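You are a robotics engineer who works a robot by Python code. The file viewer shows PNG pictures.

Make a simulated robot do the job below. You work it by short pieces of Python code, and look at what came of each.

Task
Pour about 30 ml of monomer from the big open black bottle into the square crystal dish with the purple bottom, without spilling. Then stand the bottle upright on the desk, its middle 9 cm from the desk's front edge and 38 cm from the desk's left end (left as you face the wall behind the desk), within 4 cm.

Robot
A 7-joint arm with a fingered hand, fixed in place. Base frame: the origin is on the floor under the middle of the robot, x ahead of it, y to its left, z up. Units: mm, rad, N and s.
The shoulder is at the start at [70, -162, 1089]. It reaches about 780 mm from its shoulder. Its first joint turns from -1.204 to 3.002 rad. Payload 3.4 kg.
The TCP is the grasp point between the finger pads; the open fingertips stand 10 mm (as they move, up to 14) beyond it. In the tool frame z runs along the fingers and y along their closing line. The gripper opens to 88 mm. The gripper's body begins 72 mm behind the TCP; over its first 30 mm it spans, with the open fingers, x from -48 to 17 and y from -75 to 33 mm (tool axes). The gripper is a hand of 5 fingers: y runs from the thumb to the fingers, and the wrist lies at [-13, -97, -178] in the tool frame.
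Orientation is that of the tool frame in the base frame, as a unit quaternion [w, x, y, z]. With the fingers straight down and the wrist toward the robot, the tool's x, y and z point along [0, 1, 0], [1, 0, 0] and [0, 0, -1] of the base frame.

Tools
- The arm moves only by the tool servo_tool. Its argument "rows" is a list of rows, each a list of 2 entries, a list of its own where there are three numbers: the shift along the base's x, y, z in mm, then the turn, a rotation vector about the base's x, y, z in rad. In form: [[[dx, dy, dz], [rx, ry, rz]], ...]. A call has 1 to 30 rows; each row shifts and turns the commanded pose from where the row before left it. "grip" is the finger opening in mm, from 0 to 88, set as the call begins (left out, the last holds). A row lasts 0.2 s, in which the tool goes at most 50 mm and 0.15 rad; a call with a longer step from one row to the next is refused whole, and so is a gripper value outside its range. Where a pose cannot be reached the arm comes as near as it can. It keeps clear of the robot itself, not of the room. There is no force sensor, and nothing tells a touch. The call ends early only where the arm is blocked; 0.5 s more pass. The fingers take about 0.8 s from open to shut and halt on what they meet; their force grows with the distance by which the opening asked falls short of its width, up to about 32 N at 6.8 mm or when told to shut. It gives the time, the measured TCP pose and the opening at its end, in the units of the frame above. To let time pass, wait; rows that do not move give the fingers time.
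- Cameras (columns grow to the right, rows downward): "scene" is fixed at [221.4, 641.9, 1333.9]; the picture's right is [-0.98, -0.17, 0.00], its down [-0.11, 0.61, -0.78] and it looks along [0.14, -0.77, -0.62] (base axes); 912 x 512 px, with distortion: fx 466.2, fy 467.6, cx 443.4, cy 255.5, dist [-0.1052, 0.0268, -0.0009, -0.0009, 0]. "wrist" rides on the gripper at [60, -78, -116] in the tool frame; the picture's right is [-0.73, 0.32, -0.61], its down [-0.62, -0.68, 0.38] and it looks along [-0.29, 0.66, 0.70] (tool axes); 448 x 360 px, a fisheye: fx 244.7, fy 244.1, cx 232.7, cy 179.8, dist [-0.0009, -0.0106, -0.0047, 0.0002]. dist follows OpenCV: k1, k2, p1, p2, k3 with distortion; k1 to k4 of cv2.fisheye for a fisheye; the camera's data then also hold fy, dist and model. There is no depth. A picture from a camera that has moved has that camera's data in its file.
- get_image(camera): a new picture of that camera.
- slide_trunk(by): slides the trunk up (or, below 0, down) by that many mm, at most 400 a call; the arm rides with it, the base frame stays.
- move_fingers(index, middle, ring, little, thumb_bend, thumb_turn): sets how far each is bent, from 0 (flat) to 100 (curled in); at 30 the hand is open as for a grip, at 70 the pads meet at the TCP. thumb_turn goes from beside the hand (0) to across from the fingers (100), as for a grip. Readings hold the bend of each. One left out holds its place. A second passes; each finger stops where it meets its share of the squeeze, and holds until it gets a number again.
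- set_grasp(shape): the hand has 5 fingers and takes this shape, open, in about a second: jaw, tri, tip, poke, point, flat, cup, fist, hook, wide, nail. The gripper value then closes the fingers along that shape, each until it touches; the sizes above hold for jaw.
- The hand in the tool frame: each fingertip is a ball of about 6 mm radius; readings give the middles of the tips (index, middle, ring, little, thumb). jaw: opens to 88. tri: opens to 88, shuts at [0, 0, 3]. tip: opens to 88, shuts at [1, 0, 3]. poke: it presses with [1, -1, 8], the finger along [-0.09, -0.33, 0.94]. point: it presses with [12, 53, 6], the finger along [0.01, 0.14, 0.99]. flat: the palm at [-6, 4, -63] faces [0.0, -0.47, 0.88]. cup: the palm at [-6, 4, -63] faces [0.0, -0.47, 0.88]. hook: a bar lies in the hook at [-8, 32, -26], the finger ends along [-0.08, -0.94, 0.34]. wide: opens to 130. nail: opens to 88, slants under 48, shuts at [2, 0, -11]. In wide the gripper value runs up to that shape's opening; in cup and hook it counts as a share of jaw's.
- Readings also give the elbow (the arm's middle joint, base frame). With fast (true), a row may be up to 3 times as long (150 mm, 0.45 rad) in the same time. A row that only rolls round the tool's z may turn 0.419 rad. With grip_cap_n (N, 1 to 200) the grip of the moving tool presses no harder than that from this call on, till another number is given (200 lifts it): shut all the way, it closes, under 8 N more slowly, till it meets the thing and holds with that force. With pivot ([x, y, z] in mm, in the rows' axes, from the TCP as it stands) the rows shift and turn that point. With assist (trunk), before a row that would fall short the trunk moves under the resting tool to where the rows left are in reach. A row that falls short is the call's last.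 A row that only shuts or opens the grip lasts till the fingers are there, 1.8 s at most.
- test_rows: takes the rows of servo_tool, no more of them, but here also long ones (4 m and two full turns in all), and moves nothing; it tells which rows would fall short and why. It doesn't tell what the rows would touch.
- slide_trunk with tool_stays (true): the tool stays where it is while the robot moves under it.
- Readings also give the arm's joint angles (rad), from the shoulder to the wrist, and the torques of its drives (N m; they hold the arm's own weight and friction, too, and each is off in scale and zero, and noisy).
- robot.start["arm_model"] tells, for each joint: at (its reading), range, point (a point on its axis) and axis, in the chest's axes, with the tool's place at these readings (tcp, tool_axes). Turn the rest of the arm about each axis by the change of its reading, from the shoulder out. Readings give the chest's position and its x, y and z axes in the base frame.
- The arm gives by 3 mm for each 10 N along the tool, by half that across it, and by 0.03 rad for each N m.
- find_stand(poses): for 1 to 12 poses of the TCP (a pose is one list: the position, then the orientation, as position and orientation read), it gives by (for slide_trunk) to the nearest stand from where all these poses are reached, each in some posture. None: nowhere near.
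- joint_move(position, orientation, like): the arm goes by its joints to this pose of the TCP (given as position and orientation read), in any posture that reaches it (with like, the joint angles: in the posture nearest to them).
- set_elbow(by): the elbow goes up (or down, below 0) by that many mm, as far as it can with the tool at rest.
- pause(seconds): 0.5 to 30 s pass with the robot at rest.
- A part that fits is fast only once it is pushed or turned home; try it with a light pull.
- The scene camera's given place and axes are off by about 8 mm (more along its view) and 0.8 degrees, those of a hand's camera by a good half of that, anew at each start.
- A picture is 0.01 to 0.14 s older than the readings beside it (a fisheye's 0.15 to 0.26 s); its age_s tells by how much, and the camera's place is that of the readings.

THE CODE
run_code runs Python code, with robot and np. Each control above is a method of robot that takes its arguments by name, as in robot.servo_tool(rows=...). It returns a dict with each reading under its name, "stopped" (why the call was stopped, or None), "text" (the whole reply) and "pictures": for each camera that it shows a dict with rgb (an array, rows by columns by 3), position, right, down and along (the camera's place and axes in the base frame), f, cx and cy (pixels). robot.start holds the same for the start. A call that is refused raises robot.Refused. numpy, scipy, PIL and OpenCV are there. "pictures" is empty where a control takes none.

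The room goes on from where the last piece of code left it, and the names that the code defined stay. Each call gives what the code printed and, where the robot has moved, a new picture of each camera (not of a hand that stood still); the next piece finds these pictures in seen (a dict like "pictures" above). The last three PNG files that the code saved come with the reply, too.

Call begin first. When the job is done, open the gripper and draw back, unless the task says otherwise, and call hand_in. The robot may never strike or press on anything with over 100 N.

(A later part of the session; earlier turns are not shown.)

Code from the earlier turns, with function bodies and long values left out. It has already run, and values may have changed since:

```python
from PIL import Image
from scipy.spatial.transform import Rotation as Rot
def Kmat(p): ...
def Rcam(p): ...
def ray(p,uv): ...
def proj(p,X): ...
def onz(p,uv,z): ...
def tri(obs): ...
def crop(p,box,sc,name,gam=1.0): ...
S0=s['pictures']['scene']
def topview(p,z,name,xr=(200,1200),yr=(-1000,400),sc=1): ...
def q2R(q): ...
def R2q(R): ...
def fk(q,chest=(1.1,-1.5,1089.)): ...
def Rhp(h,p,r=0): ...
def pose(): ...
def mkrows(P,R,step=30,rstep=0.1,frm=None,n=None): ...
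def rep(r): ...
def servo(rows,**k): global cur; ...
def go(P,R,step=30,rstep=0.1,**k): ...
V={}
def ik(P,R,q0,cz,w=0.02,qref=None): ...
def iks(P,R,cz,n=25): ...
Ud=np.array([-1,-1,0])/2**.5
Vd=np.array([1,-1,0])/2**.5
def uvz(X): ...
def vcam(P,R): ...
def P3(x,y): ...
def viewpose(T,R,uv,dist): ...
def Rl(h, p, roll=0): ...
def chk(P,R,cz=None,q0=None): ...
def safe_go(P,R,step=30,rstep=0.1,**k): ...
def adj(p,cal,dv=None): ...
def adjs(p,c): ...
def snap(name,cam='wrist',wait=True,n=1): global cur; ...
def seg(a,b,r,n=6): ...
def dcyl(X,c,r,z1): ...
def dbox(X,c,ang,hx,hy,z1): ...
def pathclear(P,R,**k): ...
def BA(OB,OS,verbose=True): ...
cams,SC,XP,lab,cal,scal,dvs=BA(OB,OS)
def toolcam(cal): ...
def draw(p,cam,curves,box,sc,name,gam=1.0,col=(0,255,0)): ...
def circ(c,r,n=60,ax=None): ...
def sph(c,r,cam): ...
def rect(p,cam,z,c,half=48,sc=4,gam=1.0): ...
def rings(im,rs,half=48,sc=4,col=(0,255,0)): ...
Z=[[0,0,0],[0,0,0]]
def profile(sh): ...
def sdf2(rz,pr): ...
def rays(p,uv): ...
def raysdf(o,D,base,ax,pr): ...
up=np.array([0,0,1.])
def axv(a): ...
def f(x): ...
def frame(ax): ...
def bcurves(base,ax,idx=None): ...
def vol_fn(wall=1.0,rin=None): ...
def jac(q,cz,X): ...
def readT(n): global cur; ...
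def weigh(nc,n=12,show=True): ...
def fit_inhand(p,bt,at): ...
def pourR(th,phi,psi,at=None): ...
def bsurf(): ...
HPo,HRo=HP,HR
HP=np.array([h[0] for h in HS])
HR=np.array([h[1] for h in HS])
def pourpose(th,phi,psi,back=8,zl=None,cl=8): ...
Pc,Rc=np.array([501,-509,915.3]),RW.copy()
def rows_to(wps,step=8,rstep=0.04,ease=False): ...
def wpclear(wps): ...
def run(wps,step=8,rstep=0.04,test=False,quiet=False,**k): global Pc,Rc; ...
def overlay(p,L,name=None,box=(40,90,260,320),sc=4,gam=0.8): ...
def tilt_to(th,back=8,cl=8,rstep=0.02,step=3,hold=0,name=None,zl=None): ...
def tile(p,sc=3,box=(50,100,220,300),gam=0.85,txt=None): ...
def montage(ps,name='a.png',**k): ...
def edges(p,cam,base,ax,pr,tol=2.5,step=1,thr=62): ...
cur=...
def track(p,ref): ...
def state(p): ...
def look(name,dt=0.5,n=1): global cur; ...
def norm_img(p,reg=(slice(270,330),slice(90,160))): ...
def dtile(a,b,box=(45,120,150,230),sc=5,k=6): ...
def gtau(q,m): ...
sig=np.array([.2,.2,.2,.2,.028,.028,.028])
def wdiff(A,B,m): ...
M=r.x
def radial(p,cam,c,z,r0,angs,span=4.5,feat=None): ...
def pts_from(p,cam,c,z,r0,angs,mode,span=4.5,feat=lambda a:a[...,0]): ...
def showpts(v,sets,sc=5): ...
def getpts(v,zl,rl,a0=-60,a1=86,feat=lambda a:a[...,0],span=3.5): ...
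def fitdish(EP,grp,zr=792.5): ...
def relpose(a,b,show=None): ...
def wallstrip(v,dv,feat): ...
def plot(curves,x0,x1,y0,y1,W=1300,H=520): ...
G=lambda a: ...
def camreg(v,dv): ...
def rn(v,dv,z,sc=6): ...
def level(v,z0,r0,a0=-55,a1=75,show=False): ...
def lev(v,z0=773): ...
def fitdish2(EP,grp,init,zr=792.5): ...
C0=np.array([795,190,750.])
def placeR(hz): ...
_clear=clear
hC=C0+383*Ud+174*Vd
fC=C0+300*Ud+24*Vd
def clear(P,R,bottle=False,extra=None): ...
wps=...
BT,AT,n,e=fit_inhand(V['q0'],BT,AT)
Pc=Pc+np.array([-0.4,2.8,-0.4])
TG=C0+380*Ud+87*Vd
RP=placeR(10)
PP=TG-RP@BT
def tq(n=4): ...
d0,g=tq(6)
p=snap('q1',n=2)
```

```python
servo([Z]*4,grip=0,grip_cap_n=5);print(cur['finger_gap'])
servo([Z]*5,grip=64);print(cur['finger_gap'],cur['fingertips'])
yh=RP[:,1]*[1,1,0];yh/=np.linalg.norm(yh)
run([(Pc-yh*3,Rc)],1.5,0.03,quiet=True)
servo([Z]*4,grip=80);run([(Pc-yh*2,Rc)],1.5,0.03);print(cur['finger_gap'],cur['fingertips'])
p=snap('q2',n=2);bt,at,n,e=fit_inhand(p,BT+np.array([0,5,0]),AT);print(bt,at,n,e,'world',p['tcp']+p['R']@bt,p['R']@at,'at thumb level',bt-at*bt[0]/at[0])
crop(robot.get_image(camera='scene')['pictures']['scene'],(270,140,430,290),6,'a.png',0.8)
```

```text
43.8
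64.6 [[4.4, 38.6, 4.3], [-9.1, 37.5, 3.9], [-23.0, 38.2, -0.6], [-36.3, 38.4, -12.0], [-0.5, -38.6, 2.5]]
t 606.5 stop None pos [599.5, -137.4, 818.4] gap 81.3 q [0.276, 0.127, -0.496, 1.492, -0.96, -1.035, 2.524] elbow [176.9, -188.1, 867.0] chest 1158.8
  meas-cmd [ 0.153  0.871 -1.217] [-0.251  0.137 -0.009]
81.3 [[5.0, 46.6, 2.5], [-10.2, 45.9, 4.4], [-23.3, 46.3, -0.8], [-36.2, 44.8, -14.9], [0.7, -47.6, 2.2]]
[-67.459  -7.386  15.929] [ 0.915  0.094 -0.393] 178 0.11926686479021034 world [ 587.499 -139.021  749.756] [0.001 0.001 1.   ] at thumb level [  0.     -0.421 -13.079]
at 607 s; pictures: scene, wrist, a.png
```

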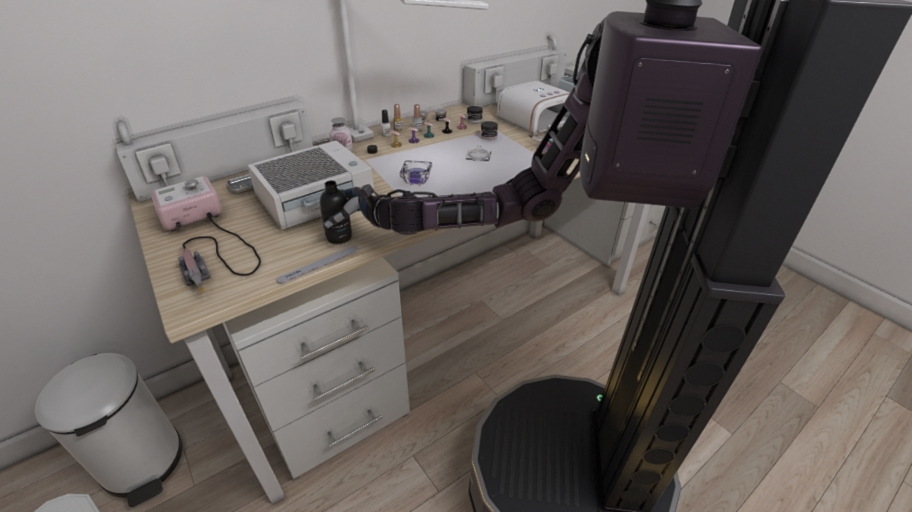

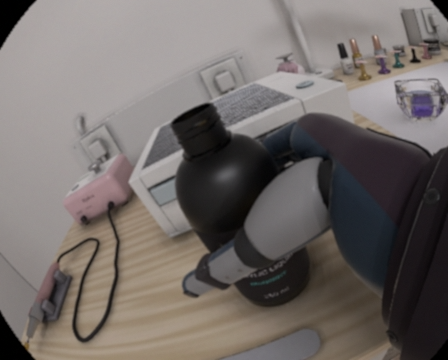

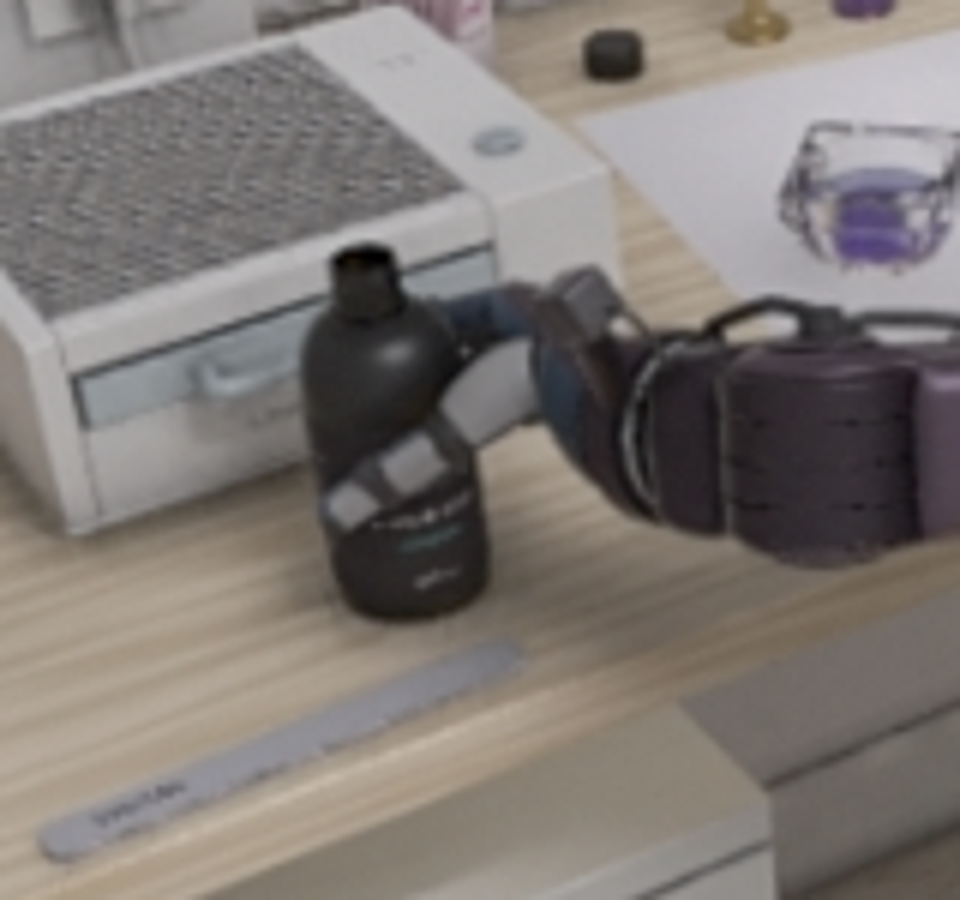

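```python
fw=RP[:,2]*[1,1,0];fw/=np.linalg.norm(fw)
HP,HR=HPo,HRo;BOT=np.array([587.5,-139.]);P0=Pc.copy()
for t in (0,20,40,70,100): print(t,clear(P0-fw*t+[0,0,0.25*t],Rc,bottle=True))
if run([(P0-fw*40+[0,0,10],Rc)],5,0.03,test=True) and run([(P0-fw*100+[0,0,25],Rc)],10,0.03,test=True):
    servo([Z]*3,grip=88,grip_cap_n=200)
    p=snap('q3',n=2);cam=adj(p,cal)
    cs=[np.array([C0+u*Ud for u in np.arange(0,700,10)]),np.array([C0+v*Vd for v in np.arange(0,500,10)])]+bcurves(np.r_[BOT,750],up)
    draw(p,cam,cs,(0,0,448,360),3,'a.png',0.8)
```

```text
0 {'desk': 39.5, 'dish': 174.1, 'coll': 36.7, 'cap': 355.7, 'stand': 404.3, 'stand2': 439.7, 'stand3': 484.5, 'lid': 385.0, 'brush': 288.6, 'bottle': 8.1, 'handle': 13.1, 'file': 54.1}
20 {'desk': 44.5, 'dish': 167.4, 'coll': 48.2, 'cap': 356.7, 'stand': 401.8, 'stand2': 435.1, 'stand3': 478.4, 'lid': 374.1, 'brush': 293.0, 'bottle': 11.8, 'handle': 24.7, 'file': 56.9}
40 {'desk': 49.5, 'dish': 160.6, 'coll': 59.7, 'cap': 358.9, 'stand': 400.3, 'stand2': 431.4, 'stand3': 473.1, 'lid': 364.0, 'brush': 297.9, 'bottle': 18.9, 'handle': 36.9, 'file': 61.7}
70 {'desk': 57.0, 'dish': 154.6, 'coll': 77.3, 'cap': 364.2, 'stand': 399.9, 'stand2': 427.6, 'stand3': 466.6, 'lid': 350.6, 'brush': 305.2, 'bottle': 36.4, 'handle': 60.8, 'file': 69.6}
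100 {'desk': 64.5, 'dish': 150.9, 'coll': 95.3, 'cap': 371.8, 'stand': 401.7, 'stand2': 425.9, 'stand3': 462.0, 'lid': 339.4, 'brush': 314.6, 'bottle': 60.3, 'handle': 88.7, 'file': 84.4}
t 609.3 stop None pos [561.5, -145.1, 827.7] gap 81.3 q [0.162, 0.182, -0.501, 1.693, -0.939, -1.1, 2.466] elbow [145.9, -203.9, 860.1] chest 1158.9
  meas-cmd [ 1.545  0.117 -1.917] [-0.251  0.137 -0.009]
t 611.2 stop None pos [501.9, -154.5, 842.8] gap 81.3 q [-0.005, 0.25, -0.501, 1.953, -0.944, -1.173, 2.412] elbow [92.2, -223.5, 857.3] chest 1158.7
  meas-cmd [ 1.034  1.136 -1.817] [-0.251  0.137 -0.009]
at 613 s; pictures: scene, wrist, a.png
```

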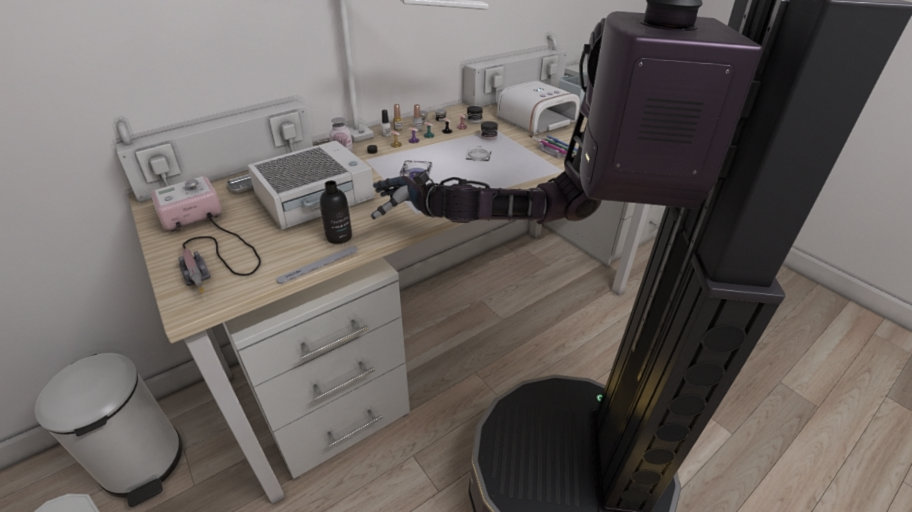

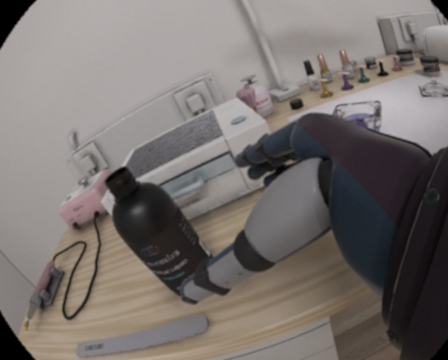

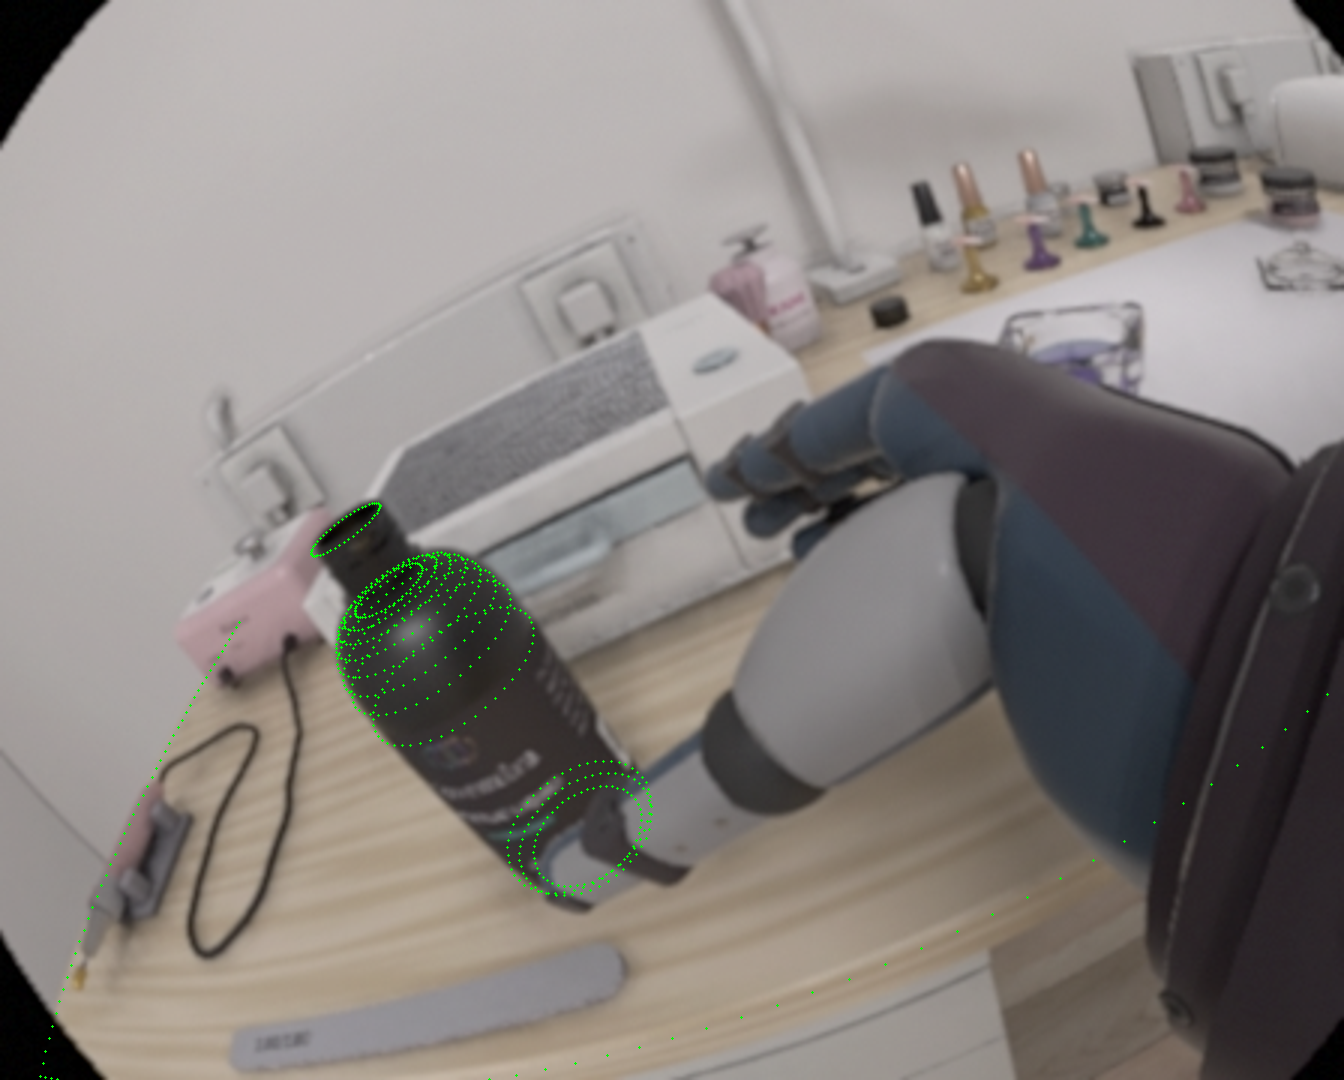

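```python
wps=[(np.array([470,-230,900.]),Rl(-25,22,0)),(np.array([420,-370,900.]),Rl(-35,30,-20)),(np.array([400,-410,870.]),Rl(-40,35,-30))]
p_,R_=Pc,Rc;m={}
for P,Rn in wps:
    rv=Rot.from_matrix(Rn@R_.T).as_rotvec()
    for t in np.linspace(0,1,8):
        for a,b in clear(p_+(P-p_)*t,Rot.from_rotvec(rv*t).as_matrix()@R_,bottle=True).items(): m[a]=min(m.get(a,999),b)
    p_,R_=P,Rn
print(m)
if min(m.values())>30 and run(wps,20,0.07,test=True):
    p=snap('z0',n=4);crop(p,(0,0,448,360),3,'a.png')
    Image.fromarray(np.hstack([rect(dict(rgb=np.clip(V[v]['rgb']*1.2,0,255).astype(np.uint8)),c,750,(480,-440),half=120,sc=3) for v,c in (('w6',cams['w6']),('z0',adj(p,cal)))])).save('b.png')
```

```text
{'desk': 64.5, 'dish': 69.1, 'coll': 82.0, 'cap': 256.5, 'stand': 231.8, 'stand2': 229.1, 'stand3': 245.7, 'lid': 103.0, 'brush': 245.0, 'bottle': 60.3, 'handle': 88.7, 'file': 84.4}
t 616.4 stop None pos [400.8, -410.0, 868.7] gap 88.1 q [-0.468, 0.841, 0.237, 2.239, 0.016, -1.246, 2.173] elbow [4.0, -397.8, 966.6] chest 1158.7
  meas-cmd [ 0.8  0.  -1.3] [-0.192  0.011 -0.071]
at 617 s; pictures: scene, wrist, a.png, b.png
```

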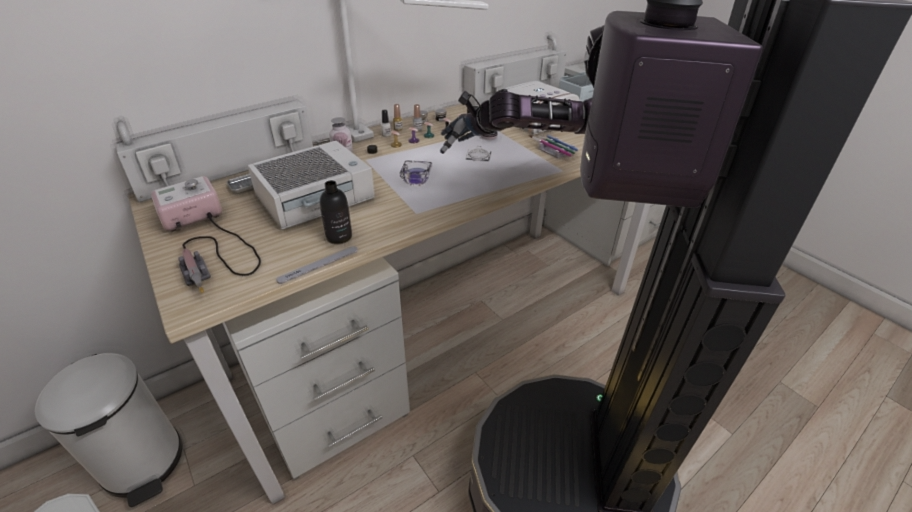

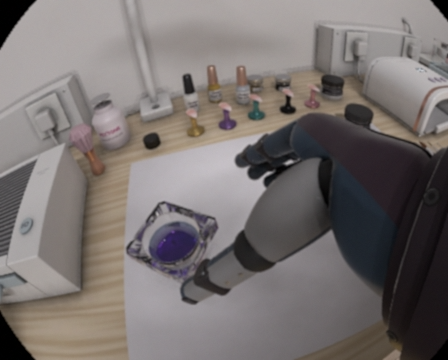

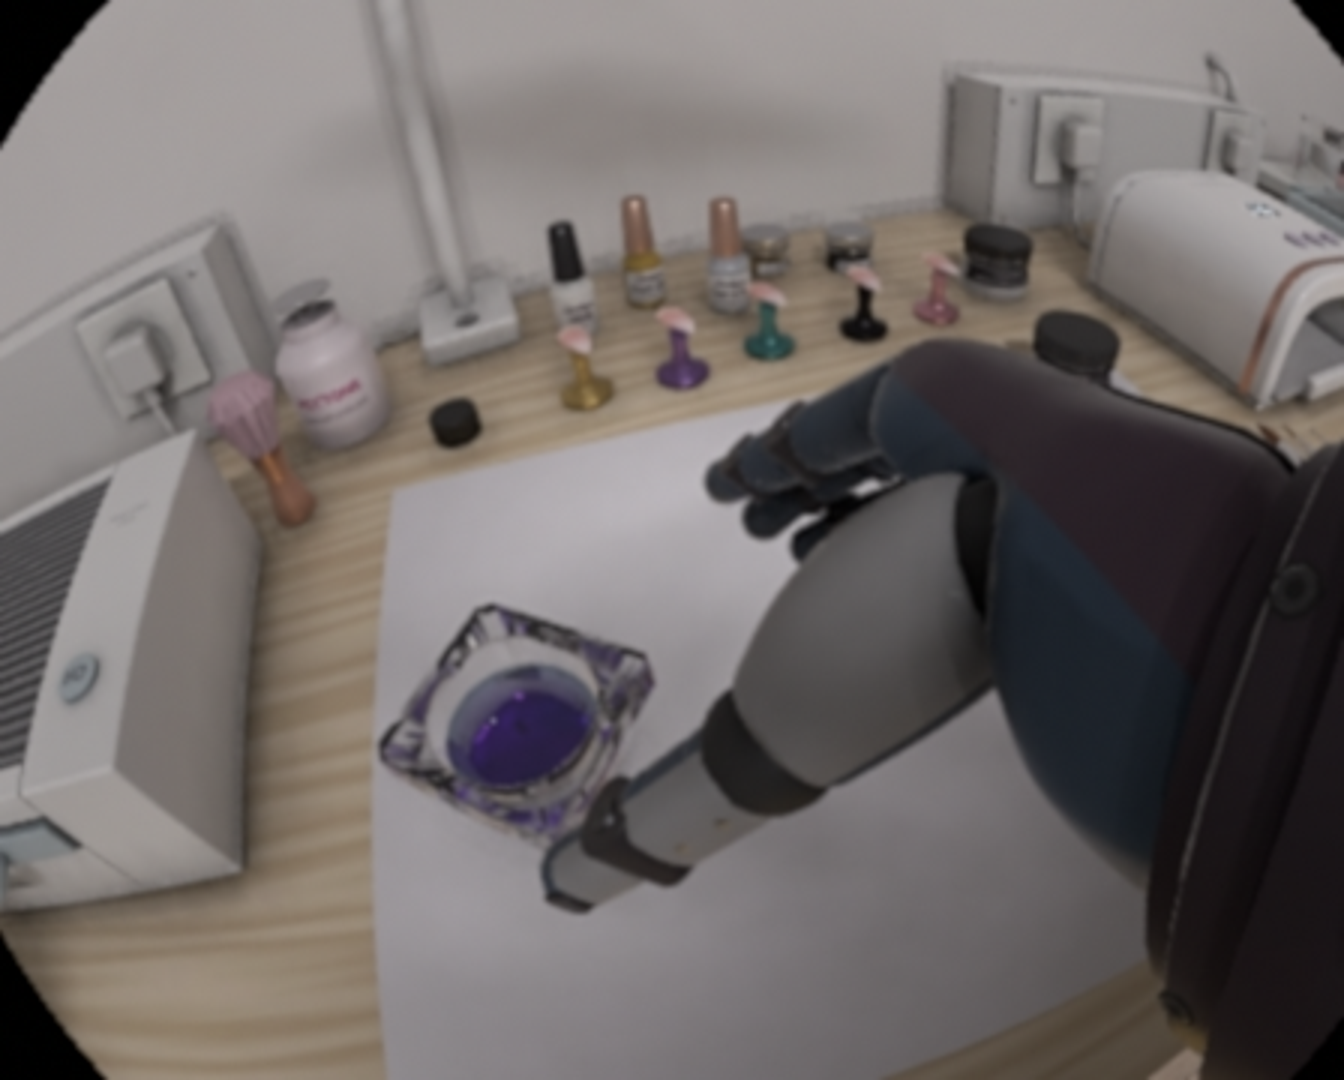

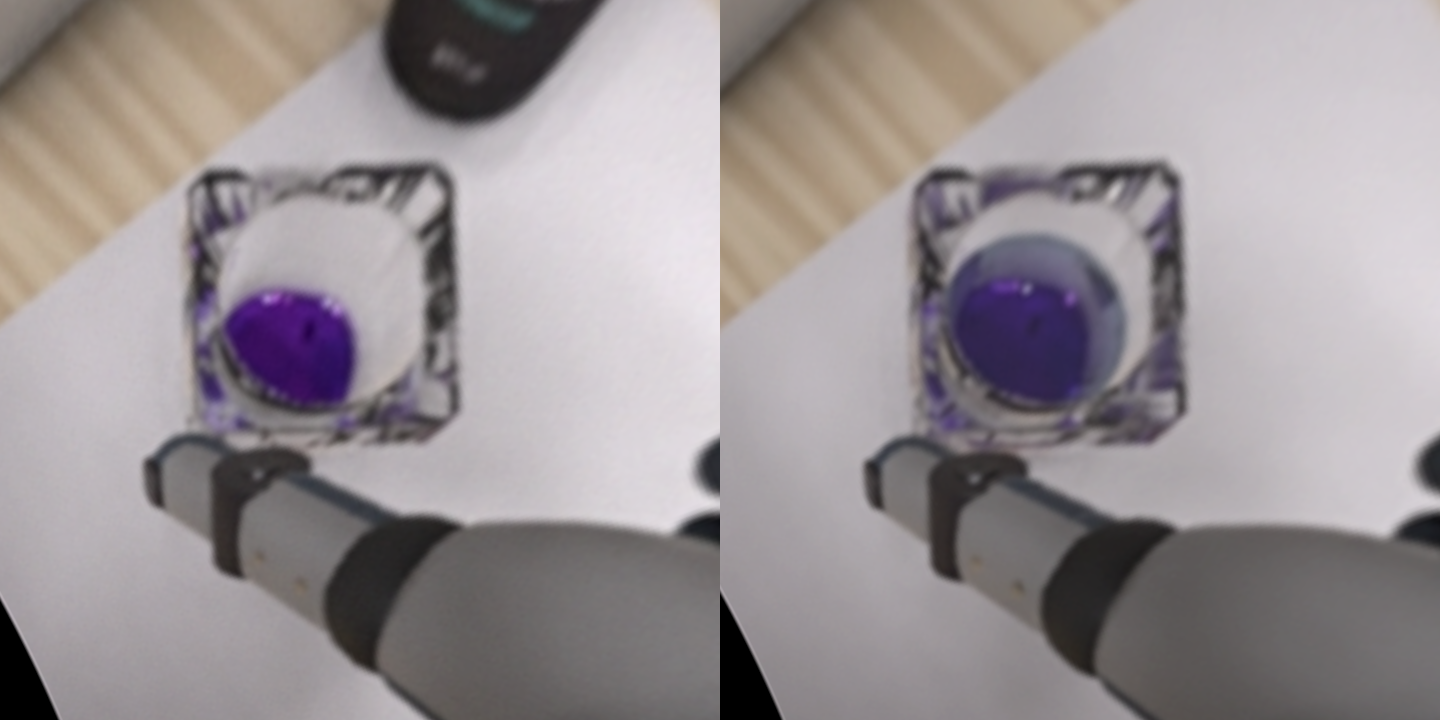

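```python
run([(np.array([400,-290,930.]),Rl(-25,20,-20))],15,0.06,test=True)
cur=robot.pause(seconds=2);sc=robot.get_image(camera='scene')['pictures']['scene']
Image.fromarray(np.vstack([np.array(Image.fromarray(p['rgb']).crop((120,90,600,320)).resize((1200,575),Image.BICUBIC)) for p in (S0,sc)])).save('a.png')
```

```text
NOT MOVED would fall short: row 3 (row 3: joint 4 at its end (1 is at the shoulder); short by 9.0 mm and 0.017 rad; the last pose is in reach with the trunk moved by 50.0 mm; with assist the robot looks for a place from which the rows are in reach)
at 619 s; pictures: scene, wrist, a.png
```

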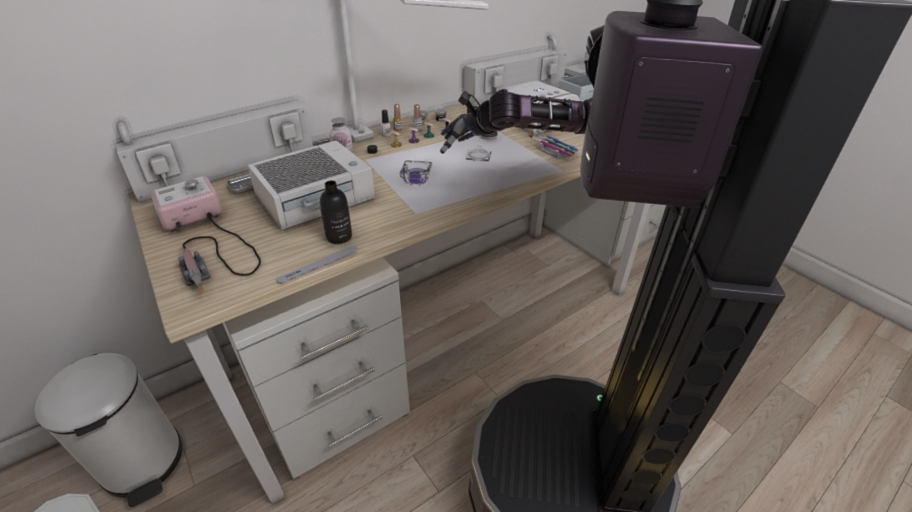

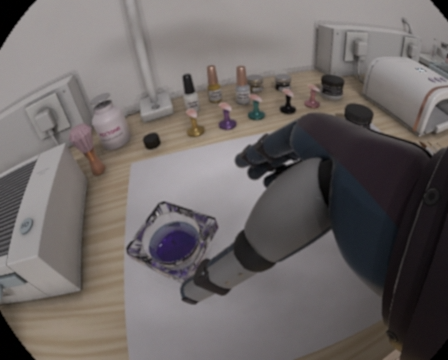

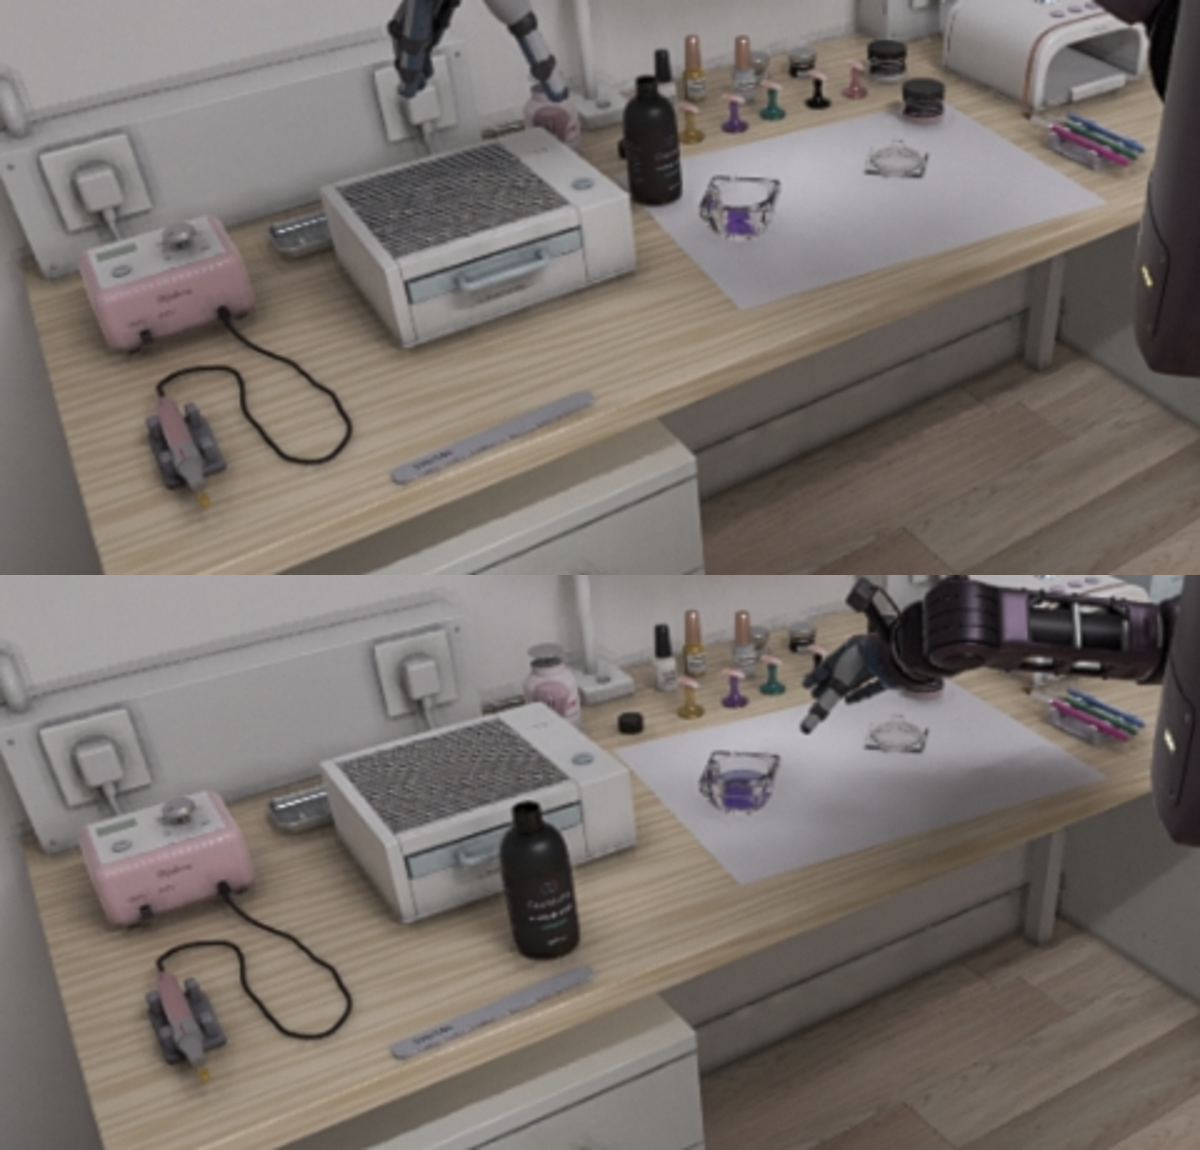

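```python
cur=robot.slide_trunk(by=80);rep(cur);print(clear(*pose(),bottle=True))
```

```text
t 620.5 stop None pos [400.6, -408.1, 946.8] gap 88.1 q [-0.469, 0.843, 0.239, 2.243, 0.016, -1.248, 2.175] elbow [5.7, -396.0, 1050.7] chest 1238.4
{'desk': 171.7, 'dish': 136.9, 'coll': 188.6, 'cap': 295.5, 'stand': 265.0, 'stand2': 261.4, 'stand3': 274.8, 'lid': 165.5, 'brush': 266.8, 'bottle': 260.9, 'handle': 270.0, 'file': 336.6}
at 621 s; pictures: scene, wrist
```

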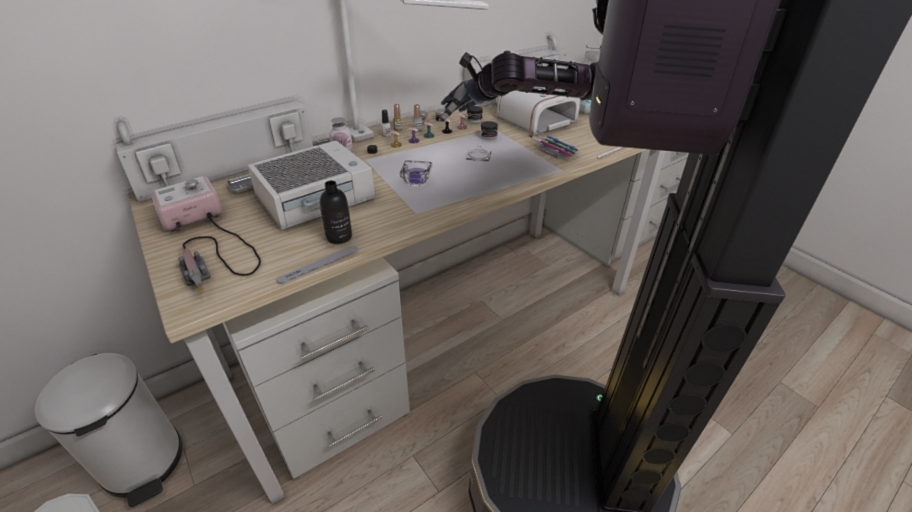

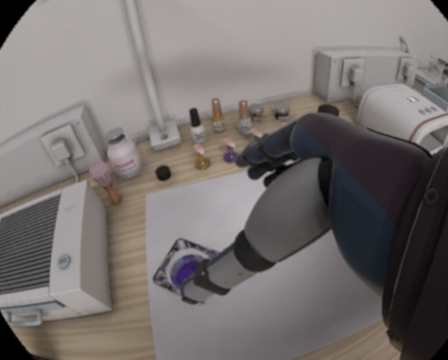

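Request:
hand_in()

```text
Handed in.
```

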